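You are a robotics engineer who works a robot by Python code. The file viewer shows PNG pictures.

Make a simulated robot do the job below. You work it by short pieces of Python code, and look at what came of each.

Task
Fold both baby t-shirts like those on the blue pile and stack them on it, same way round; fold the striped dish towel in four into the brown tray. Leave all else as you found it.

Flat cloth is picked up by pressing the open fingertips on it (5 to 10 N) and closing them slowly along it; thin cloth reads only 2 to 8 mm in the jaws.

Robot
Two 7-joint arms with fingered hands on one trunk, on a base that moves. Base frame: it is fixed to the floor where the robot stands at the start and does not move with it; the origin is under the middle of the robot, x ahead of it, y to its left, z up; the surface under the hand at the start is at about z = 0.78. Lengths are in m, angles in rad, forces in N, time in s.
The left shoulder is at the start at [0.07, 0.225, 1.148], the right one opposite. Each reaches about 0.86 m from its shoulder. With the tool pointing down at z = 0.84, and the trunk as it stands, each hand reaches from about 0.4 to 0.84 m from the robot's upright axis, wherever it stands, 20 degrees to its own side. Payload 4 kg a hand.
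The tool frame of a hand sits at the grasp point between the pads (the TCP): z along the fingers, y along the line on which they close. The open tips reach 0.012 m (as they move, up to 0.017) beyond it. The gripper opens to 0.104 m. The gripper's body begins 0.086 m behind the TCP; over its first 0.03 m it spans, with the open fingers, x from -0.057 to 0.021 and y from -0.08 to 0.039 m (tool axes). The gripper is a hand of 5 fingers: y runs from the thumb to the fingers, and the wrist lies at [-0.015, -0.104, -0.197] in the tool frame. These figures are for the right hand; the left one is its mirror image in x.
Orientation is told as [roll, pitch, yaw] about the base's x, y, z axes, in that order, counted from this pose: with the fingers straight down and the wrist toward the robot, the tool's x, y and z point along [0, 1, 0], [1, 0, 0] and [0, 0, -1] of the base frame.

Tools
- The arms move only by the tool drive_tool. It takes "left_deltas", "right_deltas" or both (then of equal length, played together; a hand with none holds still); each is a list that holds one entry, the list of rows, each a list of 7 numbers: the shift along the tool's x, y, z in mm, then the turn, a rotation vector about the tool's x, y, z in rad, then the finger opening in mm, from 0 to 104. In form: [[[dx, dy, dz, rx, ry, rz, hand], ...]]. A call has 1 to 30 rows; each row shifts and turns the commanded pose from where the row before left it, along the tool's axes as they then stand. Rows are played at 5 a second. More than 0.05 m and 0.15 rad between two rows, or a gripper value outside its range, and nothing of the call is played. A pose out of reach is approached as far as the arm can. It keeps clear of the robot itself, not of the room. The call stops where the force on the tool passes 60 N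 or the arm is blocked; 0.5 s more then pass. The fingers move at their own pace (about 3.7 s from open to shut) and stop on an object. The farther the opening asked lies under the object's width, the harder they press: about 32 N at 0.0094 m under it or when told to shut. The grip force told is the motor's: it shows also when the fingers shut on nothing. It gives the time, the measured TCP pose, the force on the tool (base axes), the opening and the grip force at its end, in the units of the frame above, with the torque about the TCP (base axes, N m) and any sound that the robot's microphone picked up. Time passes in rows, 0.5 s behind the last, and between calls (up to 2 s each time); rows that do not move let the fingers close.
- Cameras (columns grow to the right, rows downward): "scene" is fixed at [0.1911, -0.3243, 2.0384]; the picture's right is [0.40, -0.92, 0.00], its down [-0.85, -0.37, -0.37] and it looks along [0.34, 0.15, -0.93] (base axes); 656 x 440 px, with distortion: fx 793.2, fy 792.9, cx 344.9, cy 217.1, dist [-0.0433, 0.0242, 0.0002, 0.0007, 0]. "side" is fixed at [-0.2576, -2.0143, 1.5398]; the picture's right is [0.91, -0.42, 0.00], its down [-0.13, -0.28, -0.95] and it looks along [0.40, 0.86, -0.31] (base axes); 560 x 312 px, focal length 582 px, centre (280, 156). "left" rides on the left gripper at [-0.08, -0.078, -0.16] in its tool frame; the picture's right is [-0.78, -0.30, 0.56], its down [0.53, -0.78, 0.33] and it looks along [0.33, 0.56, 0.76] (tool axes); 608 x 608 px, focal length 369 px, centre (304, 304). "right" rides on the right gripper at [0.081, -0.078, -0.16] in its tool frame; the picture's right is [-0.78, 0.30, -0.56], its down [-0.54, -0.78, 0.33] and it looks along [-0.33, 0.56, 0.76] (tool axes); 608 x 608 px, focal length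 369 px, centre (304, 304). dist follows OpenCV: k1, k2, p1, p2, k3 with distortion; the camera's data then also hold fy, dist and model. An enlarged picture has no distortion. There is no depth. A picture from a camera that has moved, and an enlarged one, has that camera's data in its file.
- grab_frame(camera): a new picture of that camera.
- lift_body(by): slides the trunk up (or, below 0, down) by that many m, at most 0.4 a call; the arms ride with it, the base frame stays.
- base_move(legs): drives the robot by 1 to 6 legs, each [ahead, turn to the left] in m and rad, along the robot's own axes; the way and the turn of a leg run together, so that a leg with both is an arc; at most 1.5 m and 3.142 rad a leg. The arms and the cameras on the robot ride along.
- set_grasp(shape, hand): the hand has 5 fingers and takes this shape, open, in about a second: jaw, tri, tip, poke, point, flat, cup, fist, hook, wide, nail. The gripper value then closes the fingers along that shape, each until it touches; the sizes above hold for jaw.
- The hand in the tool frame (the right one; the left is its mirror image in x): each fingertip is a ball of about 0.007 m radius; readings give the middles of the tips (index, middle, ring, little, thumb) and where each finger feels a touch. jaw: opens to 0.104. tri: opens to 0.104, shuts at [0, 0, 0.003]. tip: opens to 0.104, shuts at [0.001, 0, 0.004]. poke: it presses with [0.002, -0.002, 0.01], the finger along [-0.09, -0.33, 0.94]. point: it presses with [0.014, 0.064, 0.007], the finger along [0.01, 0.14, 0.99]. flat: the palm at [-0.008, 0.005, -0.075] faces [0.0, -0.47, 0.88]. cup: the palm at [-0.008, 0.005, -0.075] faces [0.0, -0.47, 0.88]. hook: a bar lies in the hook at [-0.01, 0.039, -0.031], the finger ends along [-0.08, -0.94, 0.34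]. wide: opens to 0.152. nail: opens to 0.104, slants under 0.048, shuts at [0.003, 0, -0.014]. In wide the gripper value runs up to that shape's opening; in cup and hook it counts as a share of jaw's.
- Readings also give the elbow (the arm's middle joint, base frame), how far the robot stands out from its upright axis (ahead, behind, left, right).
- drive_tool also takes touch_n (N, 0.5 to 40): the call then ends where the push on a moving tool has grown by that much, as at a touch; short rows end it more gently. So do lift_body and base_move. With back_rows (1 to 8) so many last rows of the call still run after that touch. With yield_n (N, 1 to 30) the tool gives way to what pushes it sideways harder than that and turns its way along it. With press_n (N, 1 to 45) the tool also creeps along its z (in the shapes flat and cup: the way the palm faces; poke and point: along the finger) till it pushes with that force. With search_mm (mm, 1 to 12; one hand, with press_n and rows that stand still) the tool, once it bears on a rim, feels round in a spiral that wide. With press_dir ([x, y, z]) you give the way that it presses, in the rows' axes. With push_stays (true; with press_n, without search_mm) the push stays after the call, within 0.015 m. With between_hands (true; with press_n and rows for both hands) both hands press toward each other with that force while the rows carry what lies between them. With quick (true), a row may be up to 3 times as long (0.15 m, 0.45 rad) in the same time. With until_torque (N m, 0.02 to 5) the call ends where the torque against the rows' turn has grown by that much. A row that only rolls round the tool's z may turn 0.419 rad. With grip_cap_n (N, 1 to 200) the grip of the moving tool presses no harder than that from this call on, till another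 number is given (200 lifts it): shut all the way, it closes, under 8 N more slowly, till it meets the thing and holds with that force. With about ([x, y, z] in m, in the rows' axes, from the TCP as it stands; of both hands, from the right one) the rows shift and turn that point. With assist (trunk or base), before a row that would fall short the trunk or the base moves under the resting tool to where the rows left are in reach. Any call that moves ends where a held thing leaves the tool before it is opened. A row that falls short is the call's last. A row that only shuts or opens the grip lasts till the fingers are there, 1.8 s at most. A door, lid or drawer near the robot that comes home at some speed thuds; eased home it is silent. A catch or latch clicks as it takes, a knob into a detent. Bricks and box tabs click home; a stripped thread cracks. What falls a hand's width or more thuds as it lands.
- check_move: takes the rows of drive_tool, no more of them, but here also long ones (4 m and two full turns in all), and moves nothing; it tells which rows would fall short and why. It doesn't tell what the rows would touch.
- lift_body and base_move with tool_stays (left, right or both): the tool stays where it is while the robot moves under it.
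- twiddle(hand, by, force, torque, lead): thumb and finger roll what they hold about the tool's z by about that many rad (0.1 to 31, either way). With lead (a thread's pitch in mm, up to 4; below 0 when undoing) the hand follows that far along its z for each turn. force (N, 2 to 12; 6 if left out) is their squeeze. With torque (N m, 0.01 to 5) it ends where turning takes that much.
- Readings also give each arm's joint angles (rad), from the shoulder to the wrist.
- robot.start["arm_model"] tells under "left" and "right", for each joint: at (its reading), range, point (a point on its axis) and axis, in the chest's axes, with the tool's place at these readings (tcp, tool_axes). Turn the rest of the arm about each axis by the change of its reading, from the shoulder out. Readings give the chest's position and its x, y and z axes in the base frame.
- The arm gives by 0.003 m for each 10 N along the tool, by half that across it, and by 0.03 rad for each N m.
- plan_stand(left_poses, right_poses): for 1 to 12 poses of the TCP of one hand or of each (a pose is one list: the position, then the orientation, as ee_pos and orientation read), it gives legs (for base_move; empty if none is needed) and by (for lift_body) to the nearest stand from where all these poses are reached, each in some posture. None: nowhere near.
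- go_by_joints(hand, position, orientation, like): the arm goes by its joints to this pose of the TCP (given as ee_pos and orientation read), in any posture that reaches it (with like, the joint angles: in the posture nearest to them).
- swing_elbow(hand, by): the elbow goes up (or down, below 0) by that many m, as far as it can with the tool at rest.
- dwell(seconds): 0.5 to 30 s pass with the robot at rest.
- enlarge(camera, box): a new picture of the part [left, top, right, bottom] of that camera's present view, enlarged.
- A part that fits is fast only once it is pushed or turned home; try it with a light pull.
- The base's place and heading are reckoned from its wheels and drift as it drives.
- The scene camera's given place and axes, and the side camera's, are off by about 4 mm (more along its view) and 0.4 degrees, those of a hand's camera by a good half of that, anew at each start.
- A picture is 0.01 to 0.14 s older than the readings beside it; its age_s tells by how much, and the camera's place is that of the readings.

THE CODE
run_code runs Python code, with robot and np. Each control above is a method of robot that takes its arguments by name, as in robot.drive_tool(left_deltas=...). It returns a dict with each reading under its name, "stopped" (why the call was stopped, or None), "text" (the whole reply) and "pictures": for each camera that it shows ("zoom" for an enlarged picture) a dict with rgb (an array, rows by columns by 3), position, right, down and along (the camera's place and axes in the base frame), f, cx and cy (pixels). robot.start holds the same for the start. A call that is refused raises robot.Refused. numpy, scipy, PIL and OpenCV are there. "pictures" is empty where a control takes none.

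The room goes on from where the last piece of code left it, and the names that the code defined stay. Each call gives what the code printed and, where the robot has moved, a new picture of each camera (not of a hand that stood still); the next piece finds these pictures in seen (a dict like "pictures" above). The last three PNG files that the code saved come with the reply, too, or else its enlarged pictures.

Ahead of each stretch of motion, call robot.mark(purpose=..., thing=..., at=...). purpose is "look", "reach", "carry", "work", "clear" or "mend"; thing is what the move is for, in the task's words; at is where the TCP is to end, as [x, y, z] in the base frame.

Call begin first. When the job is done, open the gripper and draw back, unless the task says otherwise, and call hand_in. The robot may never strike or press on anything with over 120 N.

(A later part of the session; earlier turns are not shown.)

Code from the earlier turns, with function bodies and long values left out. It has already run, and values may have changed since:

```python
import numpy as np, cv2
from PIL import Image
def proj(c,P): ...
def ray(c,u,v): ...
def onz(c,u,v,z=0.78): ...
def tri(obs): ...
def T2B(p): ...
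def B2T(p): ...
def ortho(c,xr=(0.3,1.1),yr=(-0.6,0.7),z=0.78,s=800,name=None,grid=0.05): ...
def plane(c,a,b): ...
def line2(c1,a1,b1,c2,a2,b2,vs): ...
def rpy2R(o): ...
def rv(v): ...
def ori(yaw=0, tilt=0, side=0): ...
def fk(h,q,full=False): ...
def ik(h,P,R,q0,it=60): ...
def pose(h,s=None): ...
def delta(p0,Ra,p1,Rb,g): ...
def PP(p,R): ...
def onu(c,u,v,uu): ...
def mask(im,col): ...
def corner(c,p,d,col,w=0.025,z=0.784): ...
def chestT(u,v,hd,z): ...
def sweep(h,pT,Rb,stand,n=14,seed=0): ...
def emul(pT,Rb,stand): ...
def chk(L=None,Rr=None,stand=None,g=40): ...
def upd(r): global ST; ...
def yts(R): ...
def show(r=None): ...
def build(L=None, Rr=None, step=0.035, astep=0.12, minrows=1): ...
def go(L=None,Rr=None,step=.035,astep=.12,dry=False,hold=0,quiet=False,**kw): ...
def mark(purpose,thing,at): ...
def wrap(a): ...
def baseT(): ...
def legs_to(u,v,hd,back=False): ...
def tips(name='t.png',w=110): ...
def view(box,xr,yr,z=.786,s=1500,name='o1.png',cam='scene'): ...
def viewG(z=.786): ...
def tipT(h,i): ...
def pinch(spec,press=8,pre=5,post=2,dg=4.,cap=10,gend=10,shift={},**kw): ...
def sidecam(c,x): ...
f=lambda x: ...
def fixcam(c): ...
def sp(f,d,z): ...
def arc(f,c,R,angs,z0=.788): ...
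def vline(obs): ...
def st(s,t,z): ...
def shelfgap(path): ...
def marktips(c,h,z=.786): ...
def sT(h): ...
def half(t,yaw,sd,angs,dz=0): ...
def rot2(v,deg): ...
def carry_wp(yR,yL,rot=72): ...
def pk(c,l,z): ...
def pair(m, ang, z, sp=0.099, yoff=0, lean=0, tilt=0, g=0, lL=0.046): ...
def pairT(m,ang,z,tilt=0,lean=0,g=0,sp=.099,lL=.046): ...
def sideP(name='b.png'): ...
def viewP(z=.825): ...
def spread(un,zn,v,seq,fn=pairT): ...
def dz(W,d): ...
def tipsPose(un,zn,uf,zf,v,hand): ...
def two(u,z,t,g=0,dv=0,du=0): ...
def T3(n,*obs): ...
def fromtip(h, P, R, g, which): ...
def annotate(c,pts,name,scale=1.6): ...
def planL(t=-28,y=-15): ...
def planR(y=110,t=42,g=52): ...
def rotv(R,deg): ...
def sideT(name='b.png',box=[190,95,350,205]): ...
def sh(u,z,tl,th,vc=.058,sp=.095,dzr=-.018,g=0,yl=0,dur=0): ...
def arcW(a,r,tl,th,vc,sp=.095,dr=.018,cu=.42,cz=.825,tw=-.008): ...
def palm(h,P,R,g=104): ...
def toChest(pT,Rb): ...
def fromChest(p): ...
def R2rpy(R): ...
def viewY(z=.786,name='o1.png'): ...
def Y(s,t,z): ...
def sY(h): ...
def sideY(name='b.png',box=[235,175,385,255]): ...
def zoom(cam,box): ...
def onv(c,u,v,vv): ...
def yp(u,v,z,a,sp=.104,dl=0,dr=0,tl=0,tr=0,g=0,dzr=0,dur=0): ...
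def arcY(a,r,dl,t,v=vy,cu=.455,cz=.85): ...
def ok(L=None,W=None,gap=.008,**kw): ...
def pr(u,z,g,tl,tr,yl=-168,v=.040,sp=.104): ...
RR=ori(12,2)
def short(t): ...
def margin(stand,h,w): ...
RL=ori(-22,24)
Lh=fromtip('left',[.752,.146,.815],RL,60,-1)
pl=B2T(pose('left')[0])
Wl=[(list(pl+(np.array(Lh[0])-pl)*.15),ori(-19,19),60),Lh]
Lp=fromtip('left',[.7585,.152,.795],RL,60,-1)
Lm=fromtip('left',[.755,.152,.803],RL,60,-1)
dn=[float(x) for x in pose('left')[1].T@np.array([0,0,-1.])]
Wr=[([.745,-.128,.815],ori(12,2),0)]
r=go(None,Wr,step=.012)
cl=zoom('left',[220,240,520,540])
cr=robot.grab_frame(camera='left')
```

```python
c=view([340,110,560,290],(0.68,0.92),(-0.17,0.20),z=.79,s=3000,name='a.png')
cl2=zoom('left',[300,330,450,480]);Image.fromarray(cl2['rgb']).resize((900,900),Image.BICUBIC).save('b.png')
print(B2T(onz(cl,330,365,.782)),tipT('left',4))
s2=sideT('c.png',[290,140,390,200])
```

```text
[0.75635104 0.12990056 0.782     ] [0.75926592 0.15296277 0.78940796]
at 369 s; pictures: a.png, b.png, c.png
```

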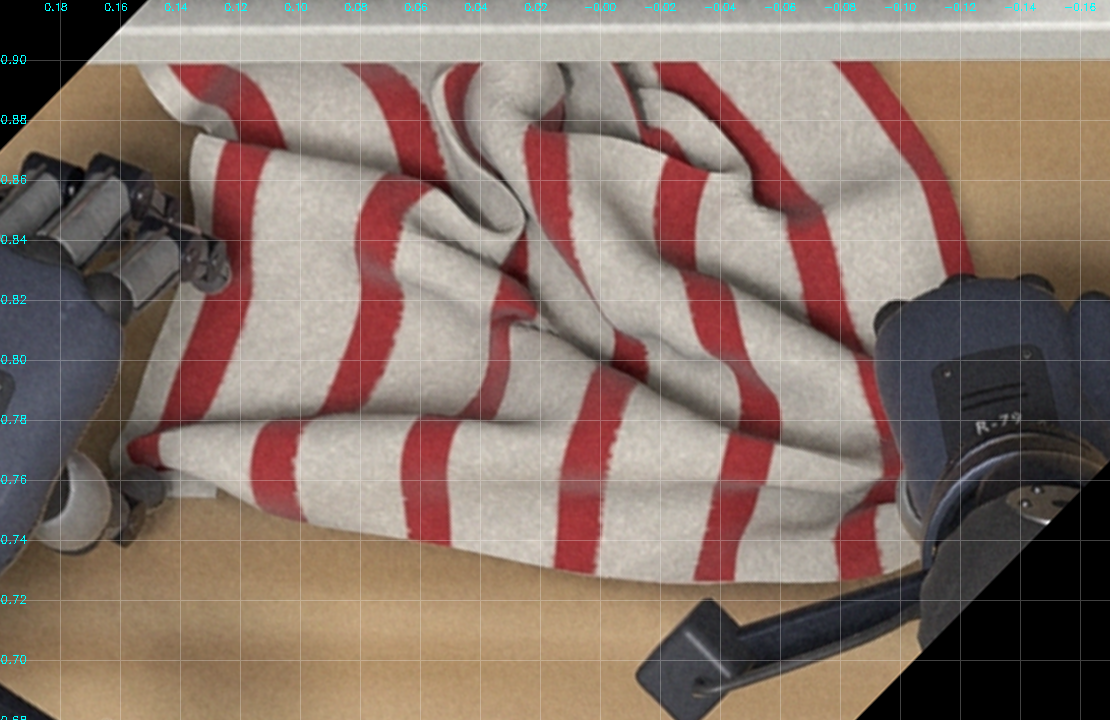

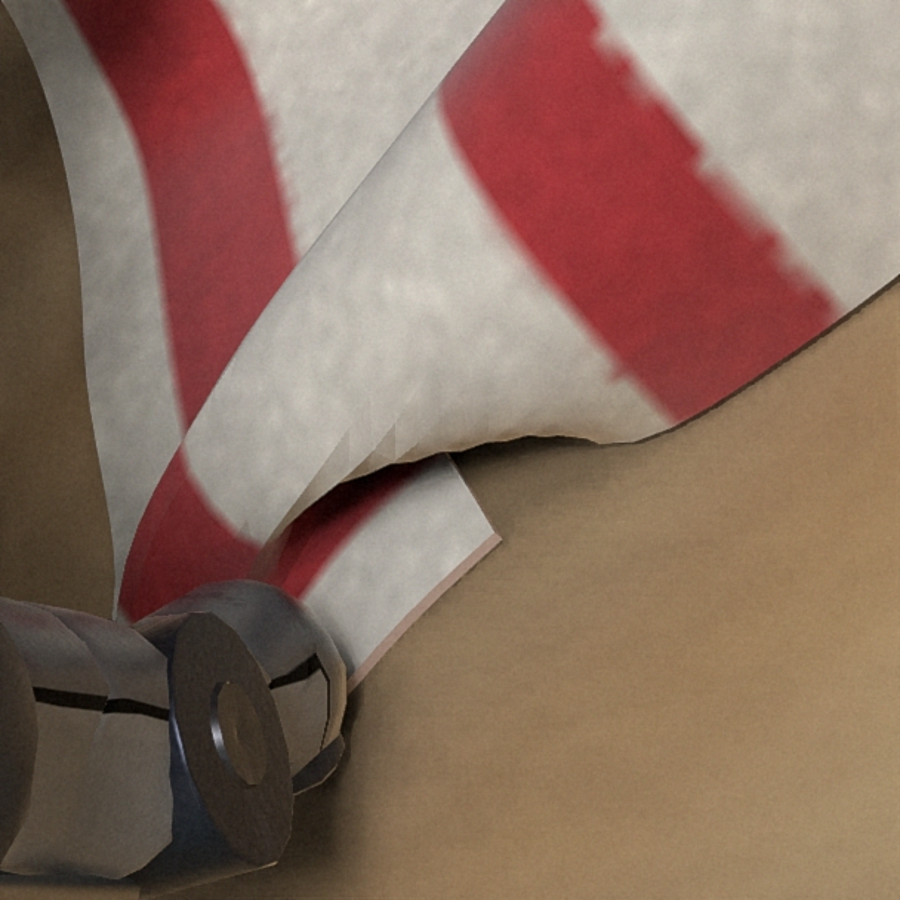

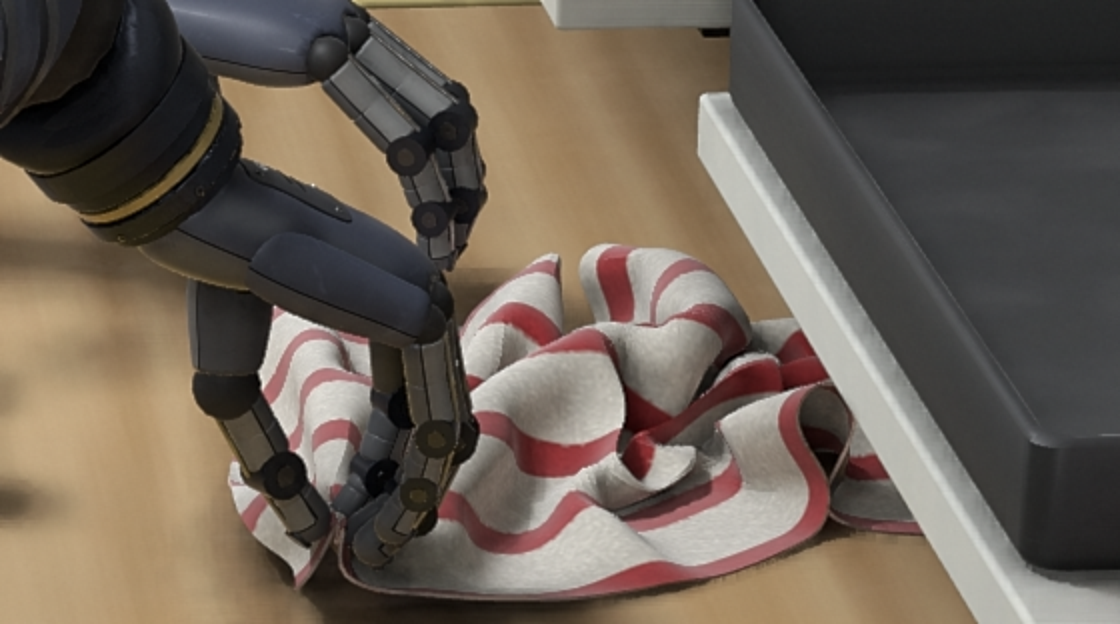

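```python
mark('work','striped dish towel',[.76,.15,.805])
La=fromtip('left',[.755,.150,.800],RL,60,-1)
Lb=fromtip('left',[.752,.141,.800],RL,60,-1)
r=go([La,Lb],None,step=.012)
print(tipT('left',4))
cl2=zoom('left',[290,350,440,500]);Image.fromarray(marktips(cl2,'left',.782)).resize((900,900),Image.BICUBIC).save('b.png')
c=view([350,120,460,194],(0.72,0.86),(0.06,0.20),z=.783,s=4500,name='a.png')
```

```text
t 370.7 stopped: None
  left [0.7813 0.1284 0.8142] [-22.4  24.    0.1] F [ 0.1  0.8 -0.5] grip 0.0597 0.0 elb [0.34 0.26 1.07] q [ 0.97  0.59 -1.36  1.04  1.88 -0.19 -0.74]
  right [ 0.7462 -0.128   0.8142] [12.   2.1 -0.2] F [ 1.5 -3.8 -0.1] grip 0.0122 11.9 elb [ 0.53 -0.45  1.07] q [ 1.04  0.42 -1.47  1.44  0.45 -1.11  1.26]
  base [ 0.122 -0.185] 0.212 chest z 1.2254
[0.74980724 0.14110467 0.79687159]
at 371 s; pictures: scene, left, side, b.png, a.png
```

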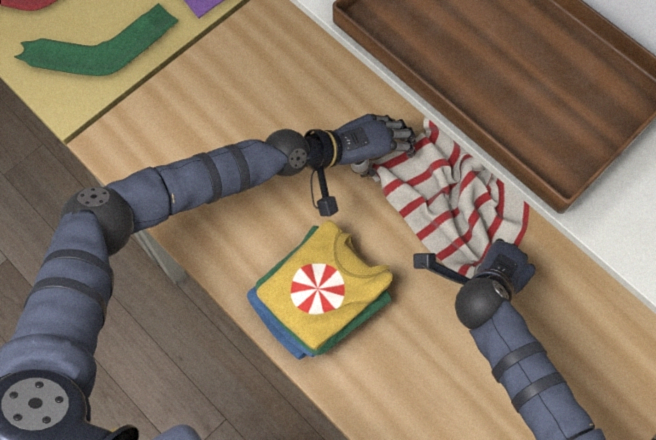

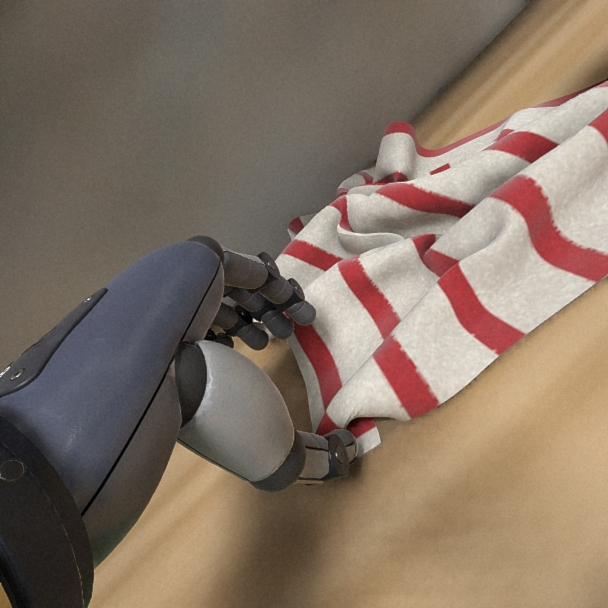

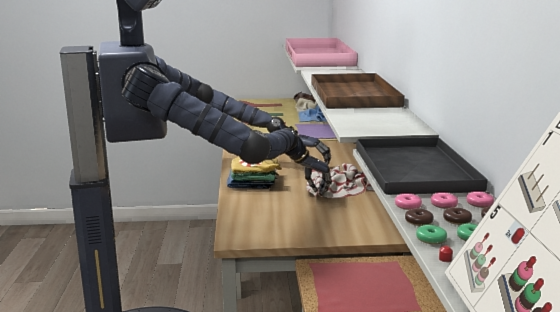

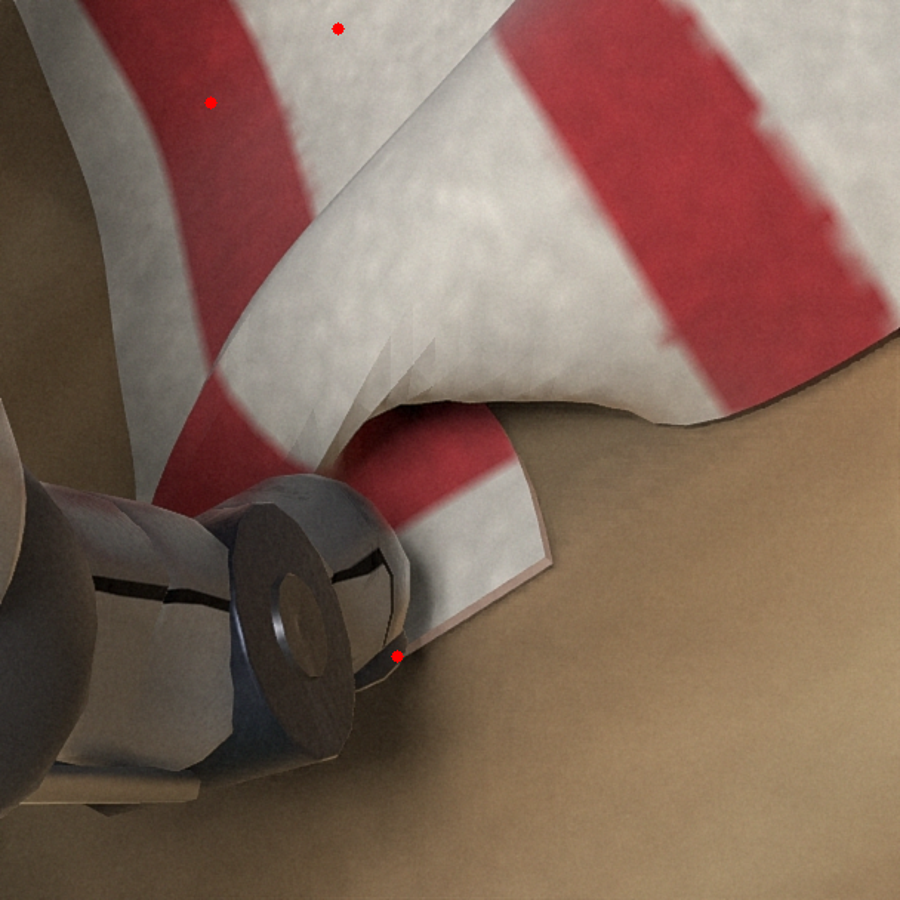

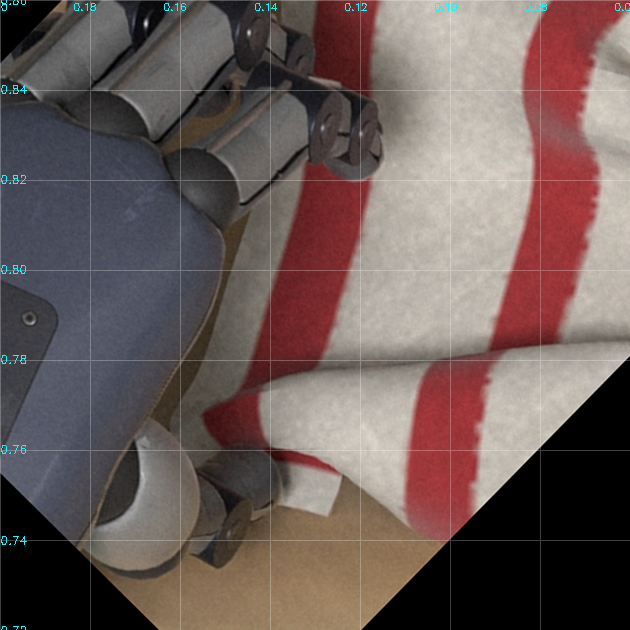

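```python
print(B2T(onz(cl2,551*608/900,565*608/900,.782)))
r=go([fromtip('left',[.7535,.1325,.793],RL,60,-1)],None,step=.012,quiet=True);print(tipT('left',4))
Rl=pose('left')[1];dn=[float(x) for x in Rl.T@np.array([0,0,-1.])]
def trow(Rm,d,g): return [float(x) for x in Rm.T@T2B(d)*1000]+[0,0,0,g]
rows=[[0,0,0,0,0,0,60]]*3+[trow(Rl,d,60) for d in([-.008,.002,0],[-.008,.005,0],[-.007,.007,0],[-.007,.006,0],[-.007,.004,0],[-.006,.002,0])]
r=upd(robot.drive_tool(left_deltas=[rows],press_n=5,press_dir=dn));show(r);print(tipT('left',4))
cl2=zoom('left',[220,240,520,540]);Image.fromarray(marktips(cl2,'left',.782)).resize((900,900),Image.BICUBIC).save('b.png')
c=view([340,110,560,290],(0.68,0.92),(-0.17,0.20),z=.785,s=3000,name='a.png')
```

```text
[0.74537429 0.12677948 0.782     ]
[0.75162461 0.13246128 0.7939396 ]
t 373.7 stopped: None
  left [0.742  0.1464 0.8077] [-21.8  24.1   0.1] F [ 0.3 -0.3  6.4] grip 0.0601 0.0 elb [0.31 0.29 1.07] q [ 0.94  0.72 -1.41  1.2   1.83 -0.12 -0.65]
  right [ 0.7456 -0.1285  0.8144] [12.   2.1 -0.2] F [ 0.5 -2.3  0.1] grip 0.0122 12.1 elb [ 0.53 -0.45  1.07] q [ 1.04  0.42 -1.47  1.44  0.45 -1.11  1.26]
  base [ 0.122 -0.185] 0.212 chest z 1.2254
[0.71039429 0.15871092 0.79030364]
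at 374 s; pictures: scene, left, side, b.png, a.png
```

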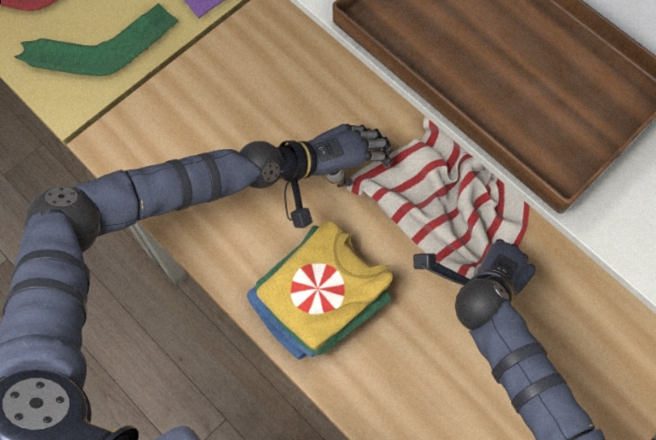

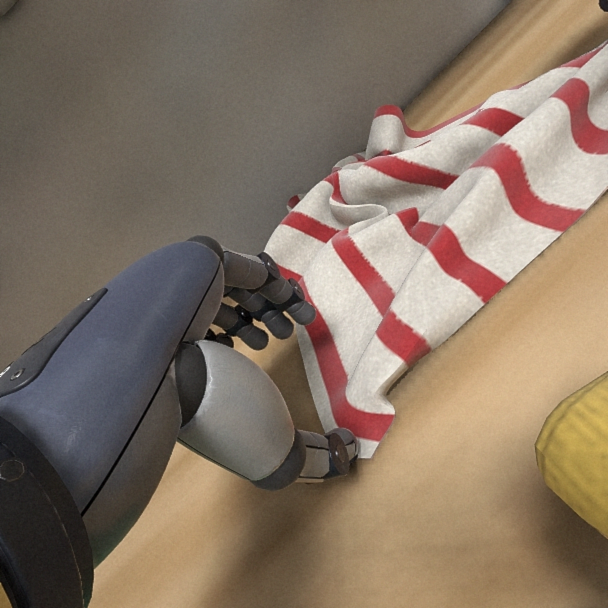

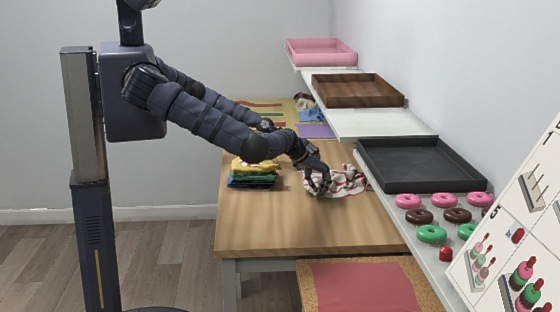

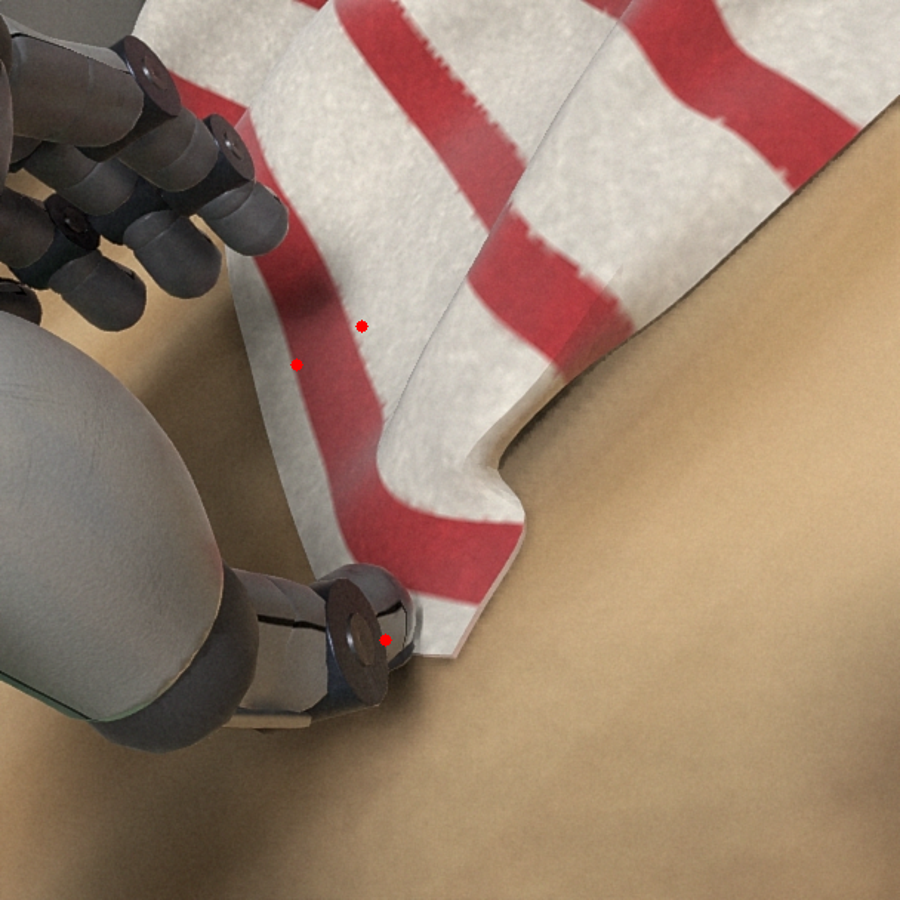

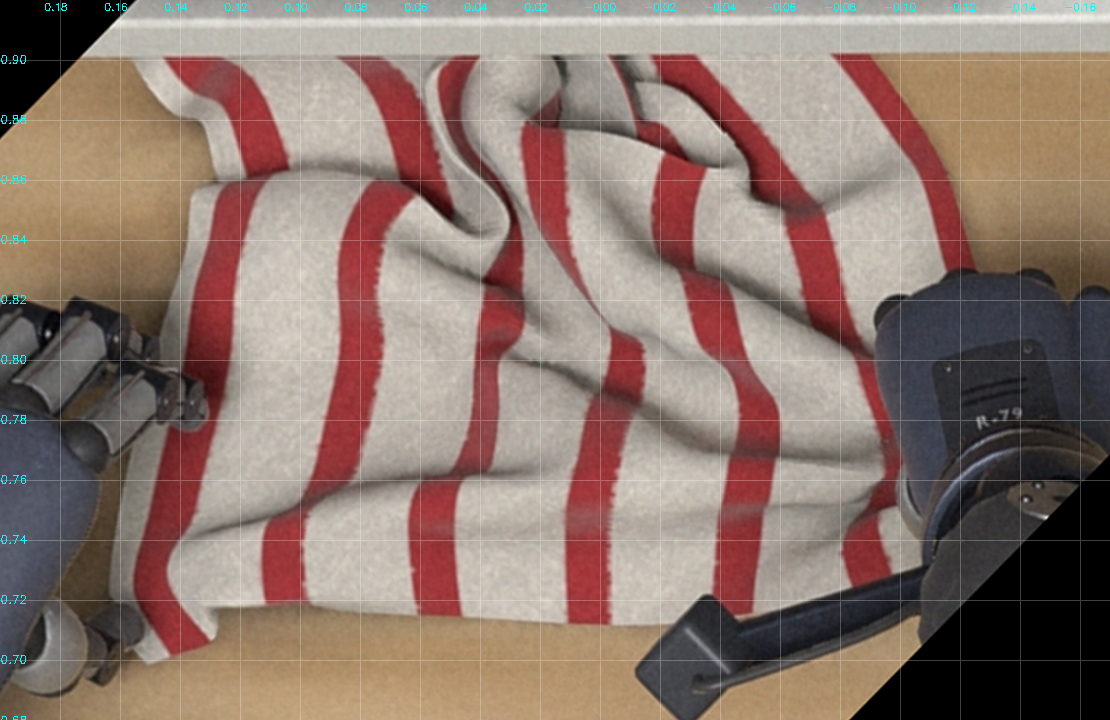

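```python
mark('reach','striped dish towel',[.74,.14,.80])
RL2=ori(-22,2)
La=fromtip('left',[.710,.157,.801],ori(-22,19),56,-1)
Lb=fromtip('left',[.709,.152,.7975],RL2,48,-1)
ok([La,Lb],None,step=.015,astep=.1)
r=go([La,Lb],None,step=.015,astep=.1)
print([tipT('left',i).round(4) for i in(0,1,2,4)])
cl2=zoom('left',[220,260,460,500]);Image.fromarray(marktips(cl2,'left',.782)).resize((900,900),Image.BICUBIC).save('b.png')
```

```text
4 rows {'left': 0.098} every row is in reach
t 374.9 stopped: None
  left [0.7353 0.1399 0.798 ] [-22.1   1.8  -0.2] F [-2.  -0.2  0. ] grip 0.0482 0.0 elb [0.37 0.27 1.13] q [ 1.24  0.6  -1.75  1.11  1.55 -0.44 -0.1 ]
  right [ 0.7463 -0.1283  0.814 ] [12.   2.1 -0.2] F [-0.  -1.5  1.3] grip 0.0122 12.3 elb [ 0.53 -0.45  1.07] q [ 1.04  0.42 -1.47  1.44  0.45 -1.11  1.26]
  base [ 0.122 -0.185] 0.212 chest z 1.2256
[array([0.7619, 0.1217, 0.7944]), array([0.7693, 0.1376, 0.7954]), array([0.7738, 0.1531, 0.7984]), array([0.7061, 0.1518, 0.794 ])]
at 375 s; pictures: scene, left, side, b.png
```

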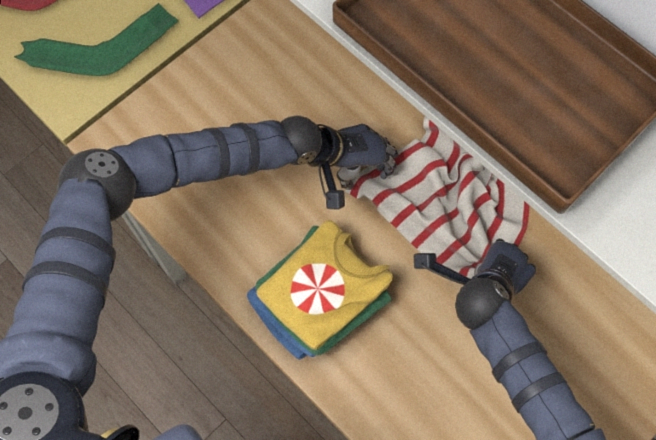

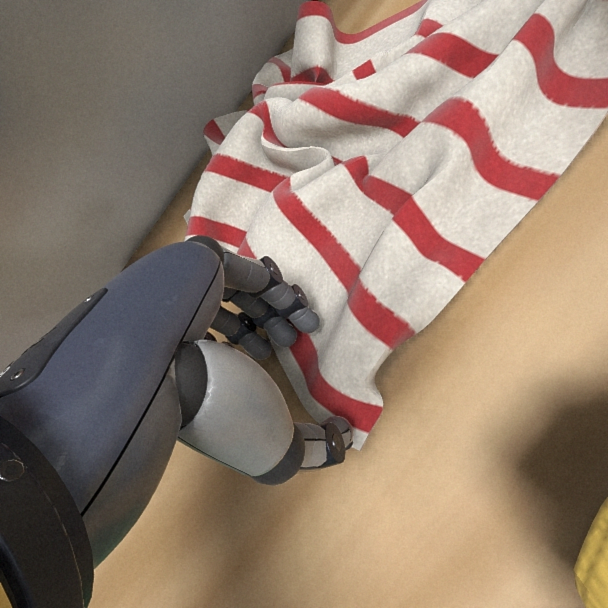

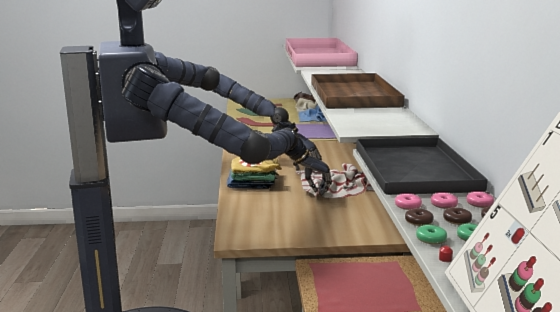

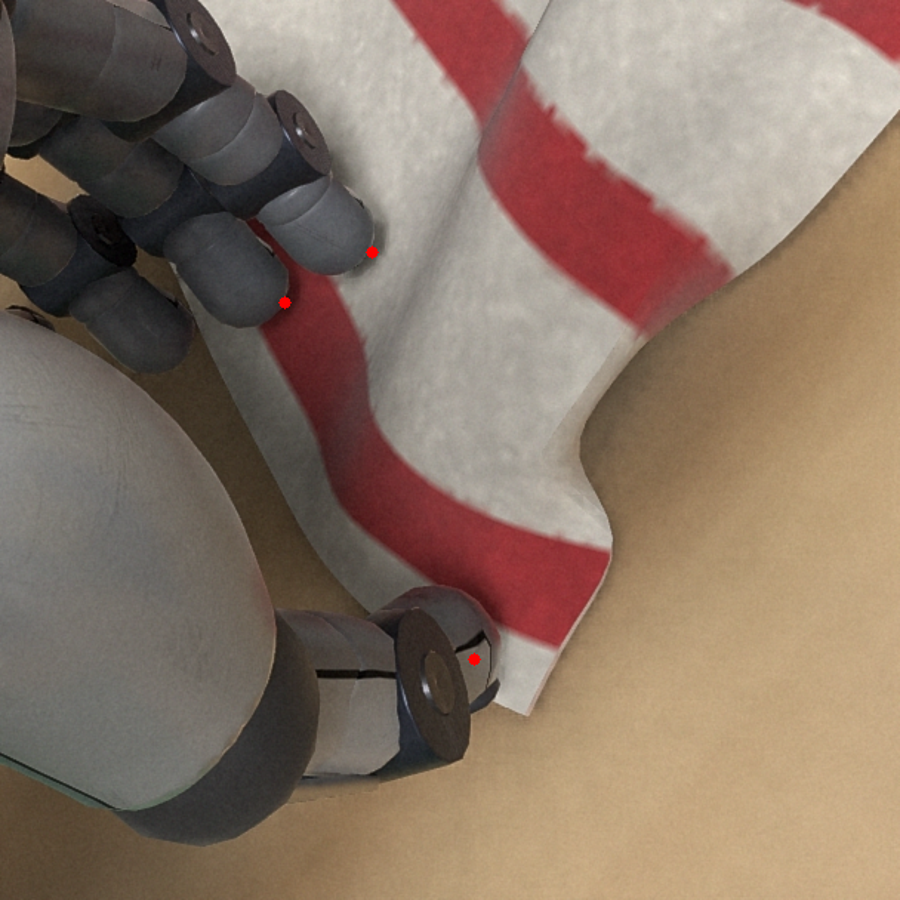

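```python
r=pinch({'left':1},press=8,pre=4,cap=12,shift={'left':[.003,-.002,0]})
cl2=zoom('left',[220,260,460,500]);Image.fromarray(cl2['rgb']).resize((900,900),Image.BICUBIC).save('b.png')
```

```text
t 378.4 stopped: None
  left [0.7576 0.131  0.79  ] [-22.    2.3  -0.2] F [-3.1 -0.2  9. ] grip 0.0132 11.9 elb [0.38 0.25 1.11] q [ 1.2   0.51 -1.69  0.96  1.62 -0.46 -0.22]
  right [ 0.7451 -0.1284  0.815 ] [12.   2.2 -0.2] F [ 1.3 -1.7  2.2] grip 0.0122 11.9 elb [ 0.53 -0.45  1.07] q [ 1.04  0.42 -1.47  1.44  0.45 -1.11  1.26]
  base [ 0.122 -0.185] 0.212 chest z 1.2257
left [[-0.0056, 0.0081, 0.0012], [0.0109, 0.0107, 0.002], [0.027, 0.0093, 0.0006], [0.0431, 0.0114, -0.0123], [-0.0015, -0.0069, 0.0004]]
at 378 s; pictures: scene, left, side, b.png
```

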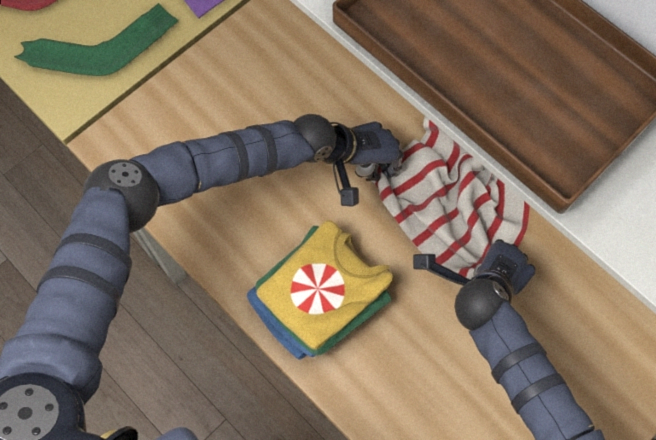

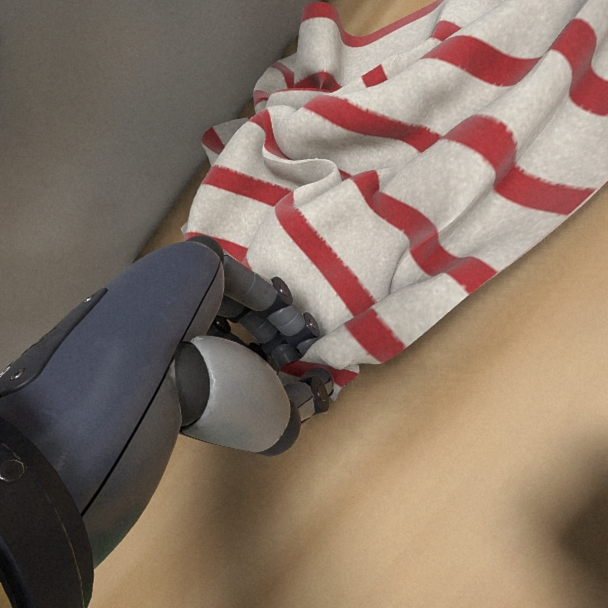

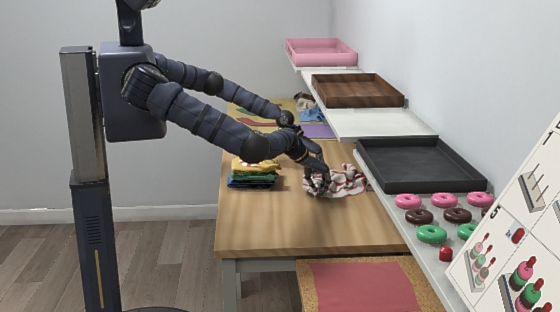

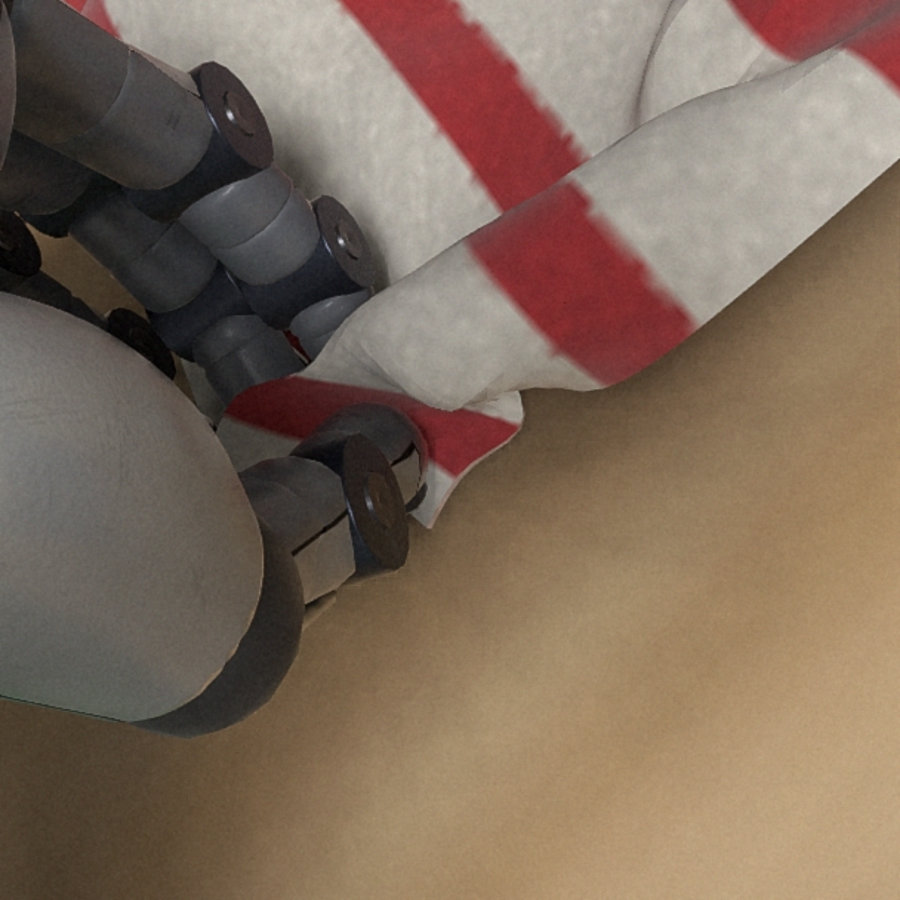

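```python
VC=-.277;SP=.274
def tw(u,z,t=2,vc=None,sp=None,yl=-10,yr=10,g=0,du=0):
    vc=VC if vc is None else vc;sp=SP if sp is None else sp
    return ([u+du,vc+sp/2,z],ori(yl,t),g),([u-du,vc-sp/2,z],ori(yr,t),g)
def pair(*ws): return [w[0] for w in ws],[w[1] for w in ws]
for hd in(-.05,-.13,-.2):
    W=[tw(.72,.86),tw(.62,.93),tw(.54,1.05,10),tw(.50,1.13,15),tw(.47,1.09,15),tw(.56,1.0,12),tw(.66,.93,8),tw(.6,.88,2),tw(.52,.80,2),tw(.48,.79,2)]
    print(hd,chk(*pair(*W),stand=(.122,-.185,hd,1.2256))[:400])
```

```text
-0.05 left hand would fall short: row 4, 5, 6 (row 4: joint 4 at its end (1 is at the shoulder); short by 0.066 m and 0.052 rad; another posture of the arm reaches the last pose; with assist the robot looks for a place from which the rows are in reach)
right hand would fall short: row 3, 4, 5, 6 (row 3: joint 4 at its end (1 is at the shoulder); short by 0.008 m and 0.0 rad; another posture of the arm r
-0.13 left hand would fall short: row 3, 4, 5, 6 (row 3: joint 4 at its end (1 is at the shoulder); short by 0.012 m and 0.017 rad; another posture of the arm reaches the last pose; with assist the robot looks for a place from which the rows are in reach)
right hand would fall short: row 4, 5, 6 (row 4: joint 4 at its end (1 is at the shoulder); short by 0.068 m and 0.052 rad; another posture of the arm
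-0.2 left hand would fall short: row 3, 4, 5, 6 (row 3: joint 4 at its end (1 is at the shoulder); short by 0.037 m and 0.035 rad; another posture of the arm reaches the last pose; with assist the robot looks for a place from which the rows are in reach)
right hand would fall short: row 4, 5, 6 (row 4: joint 4 at its end (1 is at the shoulder); short by 0.034 m and 0.035 rad; another posture of the arm
at 378 s; pictures: scene, side
```

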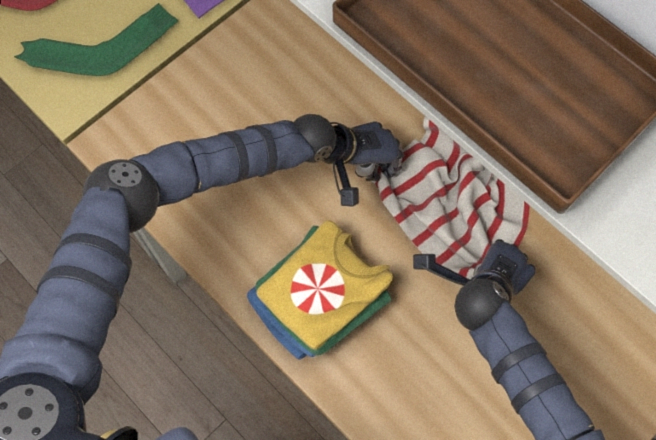

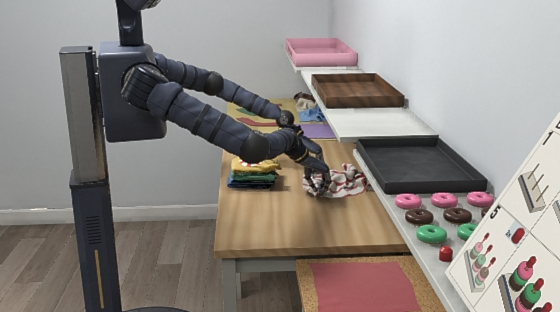

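```python
def brief(t):
    return 'OK' if 'every row' in t else ' | '.join(l[:130] for l in t.split('\n'))
for bu in(.122,.06):
  for u0 in(.50,.53,.56):
    for t in(2,-12):
        W=[tw(.72,.86),tw(.64,.93),tw(u0+.03,1.05,t),tw(u0-.01,1.13,t),tw(u0,1.07,t),tw(u0+.07,1.0,t),tw(u0+.15,.93,2),tw(u0+.11,.88,2),tw(u0+.06,.80,2),tw(u0+.03,.79,2)]
        print(bu,u0,t,brief(chk(*pair(*W),stand=(bu,-.185,-.13,1.2256))))
```

```text
0.122 0.5 2 left hand would fall short: row 4, 5 (row 4: joint 4 at its end (1 is at the shoulder); short by 0.045 m and 0.0 rad; another post
0.122 0.5 -12 OK
0.122 0.53 2 OK
0.122 0.53 -12 OK
0.122 0.56 2 OK
0.122 0.56 -12 OK
0.06 0.5 2 OK
0.06 0.5 -12 OK
0.06 0.53 2 OK
0.06 0.53 -12 OK
0.06 0.56 2 OK
0.06 0.56 -12 OK
at 378 s; pictures: scene, side
```

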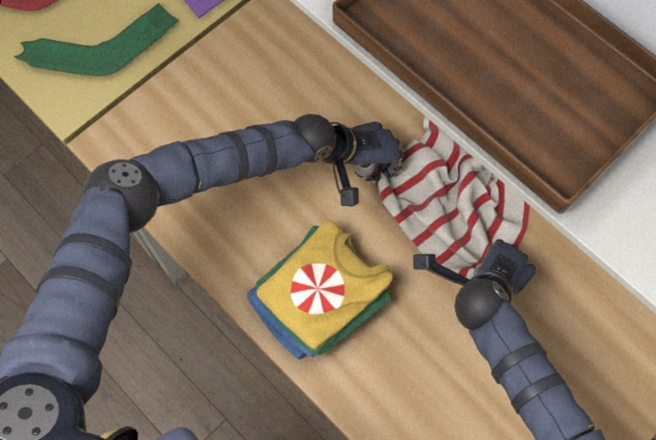

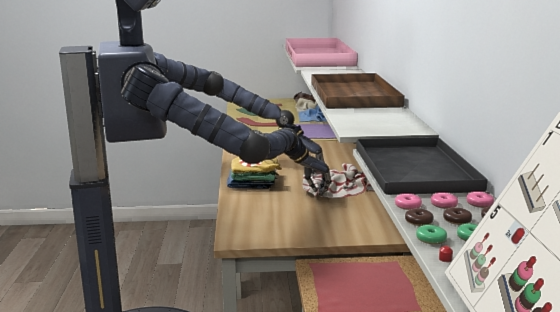

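```python
mark('carry','striped dish towel',[.56,-.277,1.12])
Wl=[([.752,.128,.812],ori(-20,2),0),([.73,.112,.845],ori(-12,2),0),([.708,.083,.862],ori(-4,2),0)]
Wr=[([.745,-.134,.825],ori(13,2),0),([.742,-.155,.848],ori(16,2),0),([.742,-.186,.862],ori(18,2),0)]
ok(Wl,Wr,step=.02)
r=go(Wl,Wr,step=.02)
a,b=tips(w=130)
```

```text
8 rows {'left': 0.082, 'right': 0.06} every row is in reach
t 380.5 stopped: None
  left [0.7073 0.0832 0.8571] [-4.1  1.8  0.1] F [-0.3 -0.6 -0.3] grip 0.0086 12.2 elb [0.37 0.28 1.16] q [ 1.33  0.65 -1.76  1.54  0.79 -0.76  0.99]
  right [ 0.7432 -0.1853  0.8613] [18.3  1.8 -0.1] F [ 0.5 -0.9  1.1] grip 0.0122 12.0 elb [ 0.52 -0.52  1.1 ] q [ 1.09  0.64 -1.43  1.65  0.58 -1.07  1.09]
  base [ 0.122 -0.185] 0.212 chest z 1.2252
at 381 s; pictures: scene, right, left, side, t.png
```

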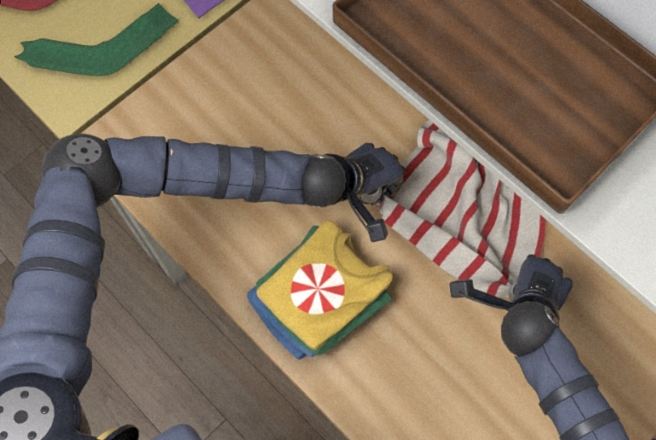

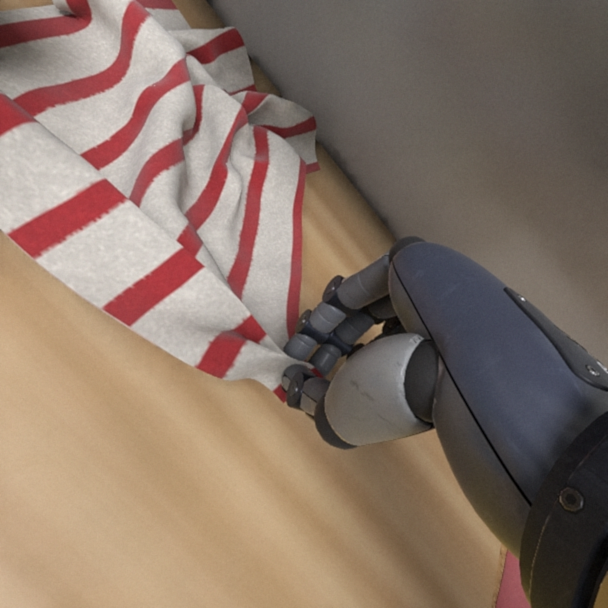

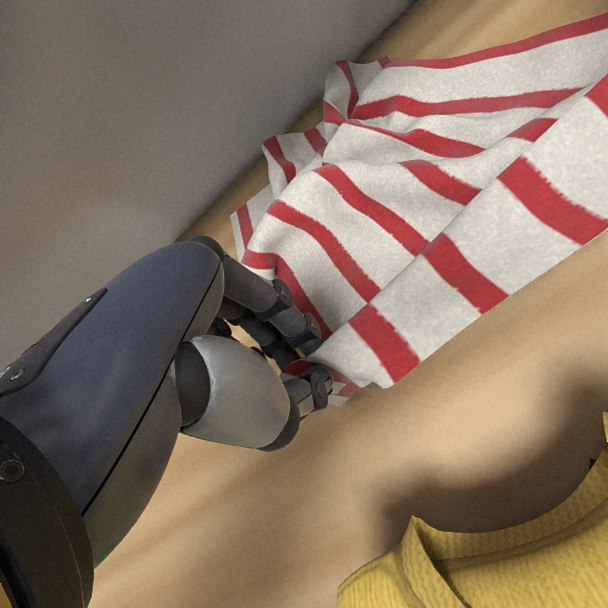

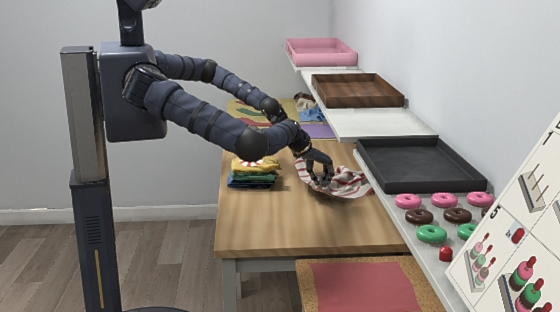

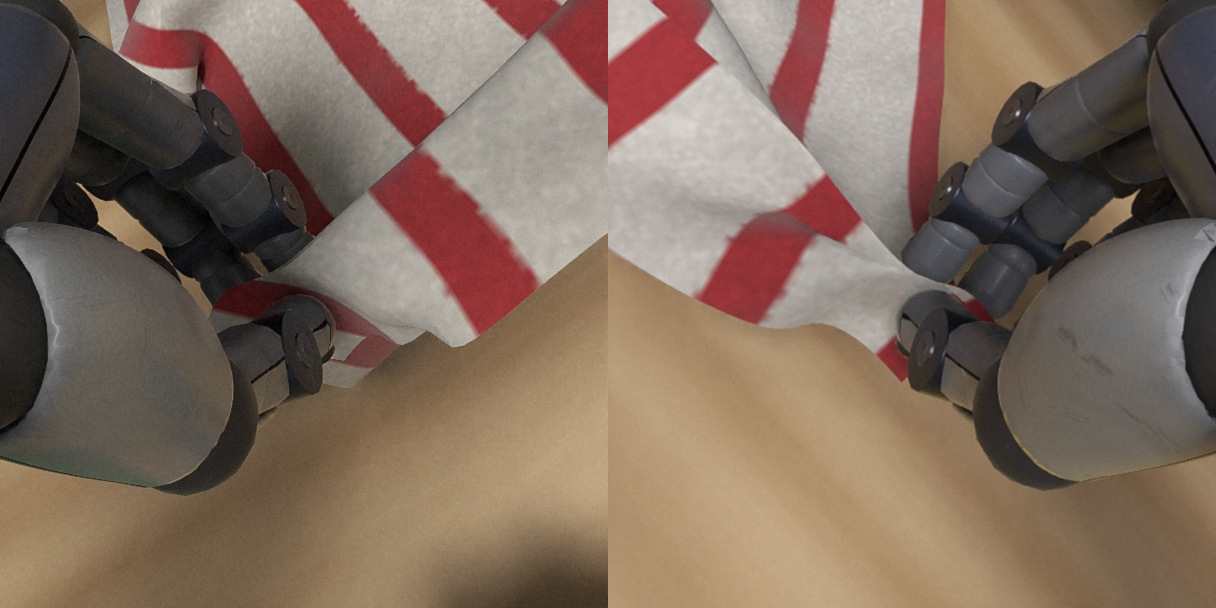

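```python
r=upd(robot.base_move(legs=[[0,-0.34]]));show(r)
```

```text
t 382.9 stopped: None
  left [ 0.7638 -0.1269  0.857 ] [-23.7   1.7   0.1] F [-0.9  0.2  0.4] grip 0.0086 12.1 elb [0.51 0.18 1.16] q [ 1.33  0.65 -1.76  1.54  0.8  -0.76  0.98]
  right [ 0.7083 -0.3917  0.8618] [-1.2  1.8 -0.1] F [ 2.1 -0.7  0.2] grip 0.0122 12.0 elb [ 0.39 -0.63  1.1 ] q [ 1.09  0.64 -1.43  1.65  0.58 -1.08  1.09]
  base [ 0.129 -0.187] -0.125 chest z 1.2252
at 383 s; pictures: scene, right, left, side
```

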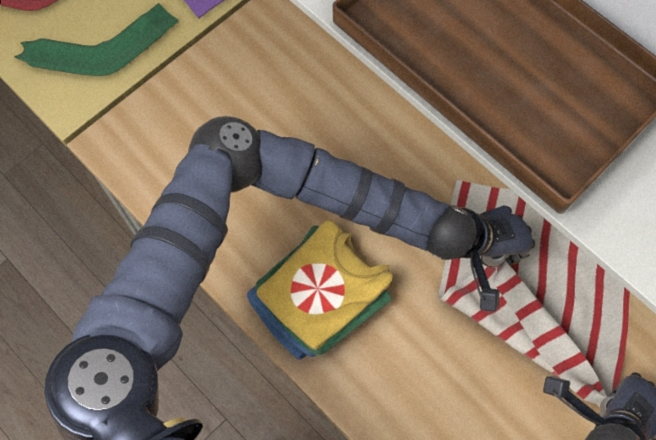

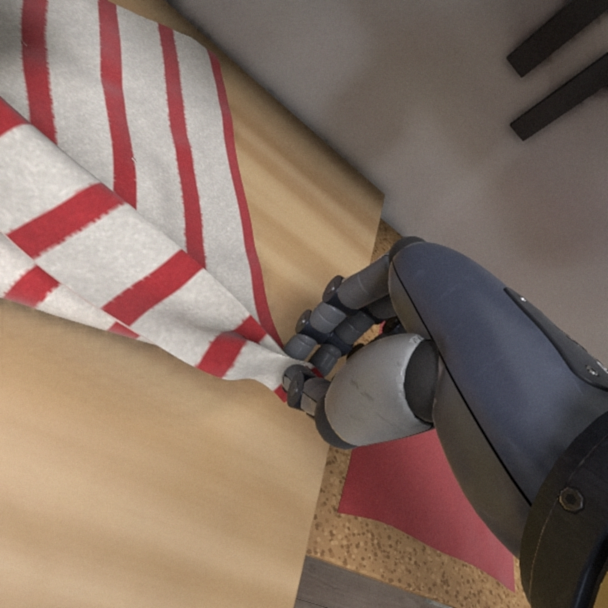

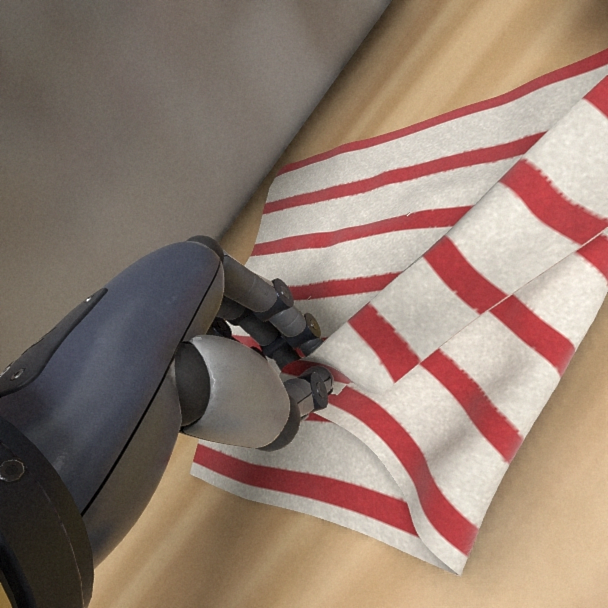

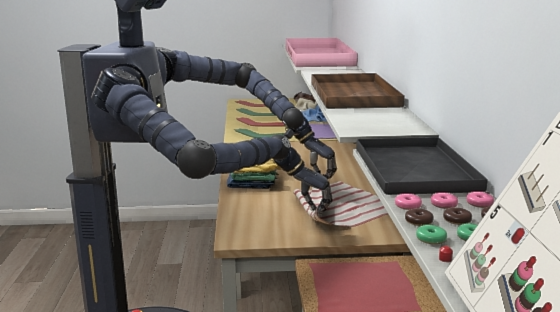

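```python
VC=-.275;SP=.276
W=[tw(.70,.90,2,vc=-.268,sp=.272,yl=-17,yr=5,du=.014),tw(.65,.97,2),tw(.61,1.06,-2),tw(.57,1.13,-5),tw(.53,1.14,-6)]
Wl,Wr=pair(*W)
ok(Wl,Wr,step=.024)
r=go(Wl,Wr,step=.024,hold=2)
sideT('b.png',[190,70,400,230])
```

```text
18 rows {'left': 0.047, 'right': 0.059} every row is in reach
t 387.9 stopped: None
  left [ 0.5298 -0.1372  1.1397] [-9.8 -5.9  0.2] F [-0.8  0.3  0.2] grip 0.0083 12.2 elb [0.5  0.19 1.3 ] q [ 1.83  0.71 -1.35  2.33  1.43 -1.72  1.54]
  right [ 0.5293 -0.4132  1.1406] [10. -6.  0.] F [-0.3 -0.9  1.2] grip 0.0122 11.5 elb [ 0.33 -0.71  1.24] q [ 1.6   0.99 -1.14  2.26  1.43 -1.6   0.94]
  base [ 0.129 -0.187] -0.127 chest z 1.2258
at 389 s; pictures: scene, right, left, side, b.png
```

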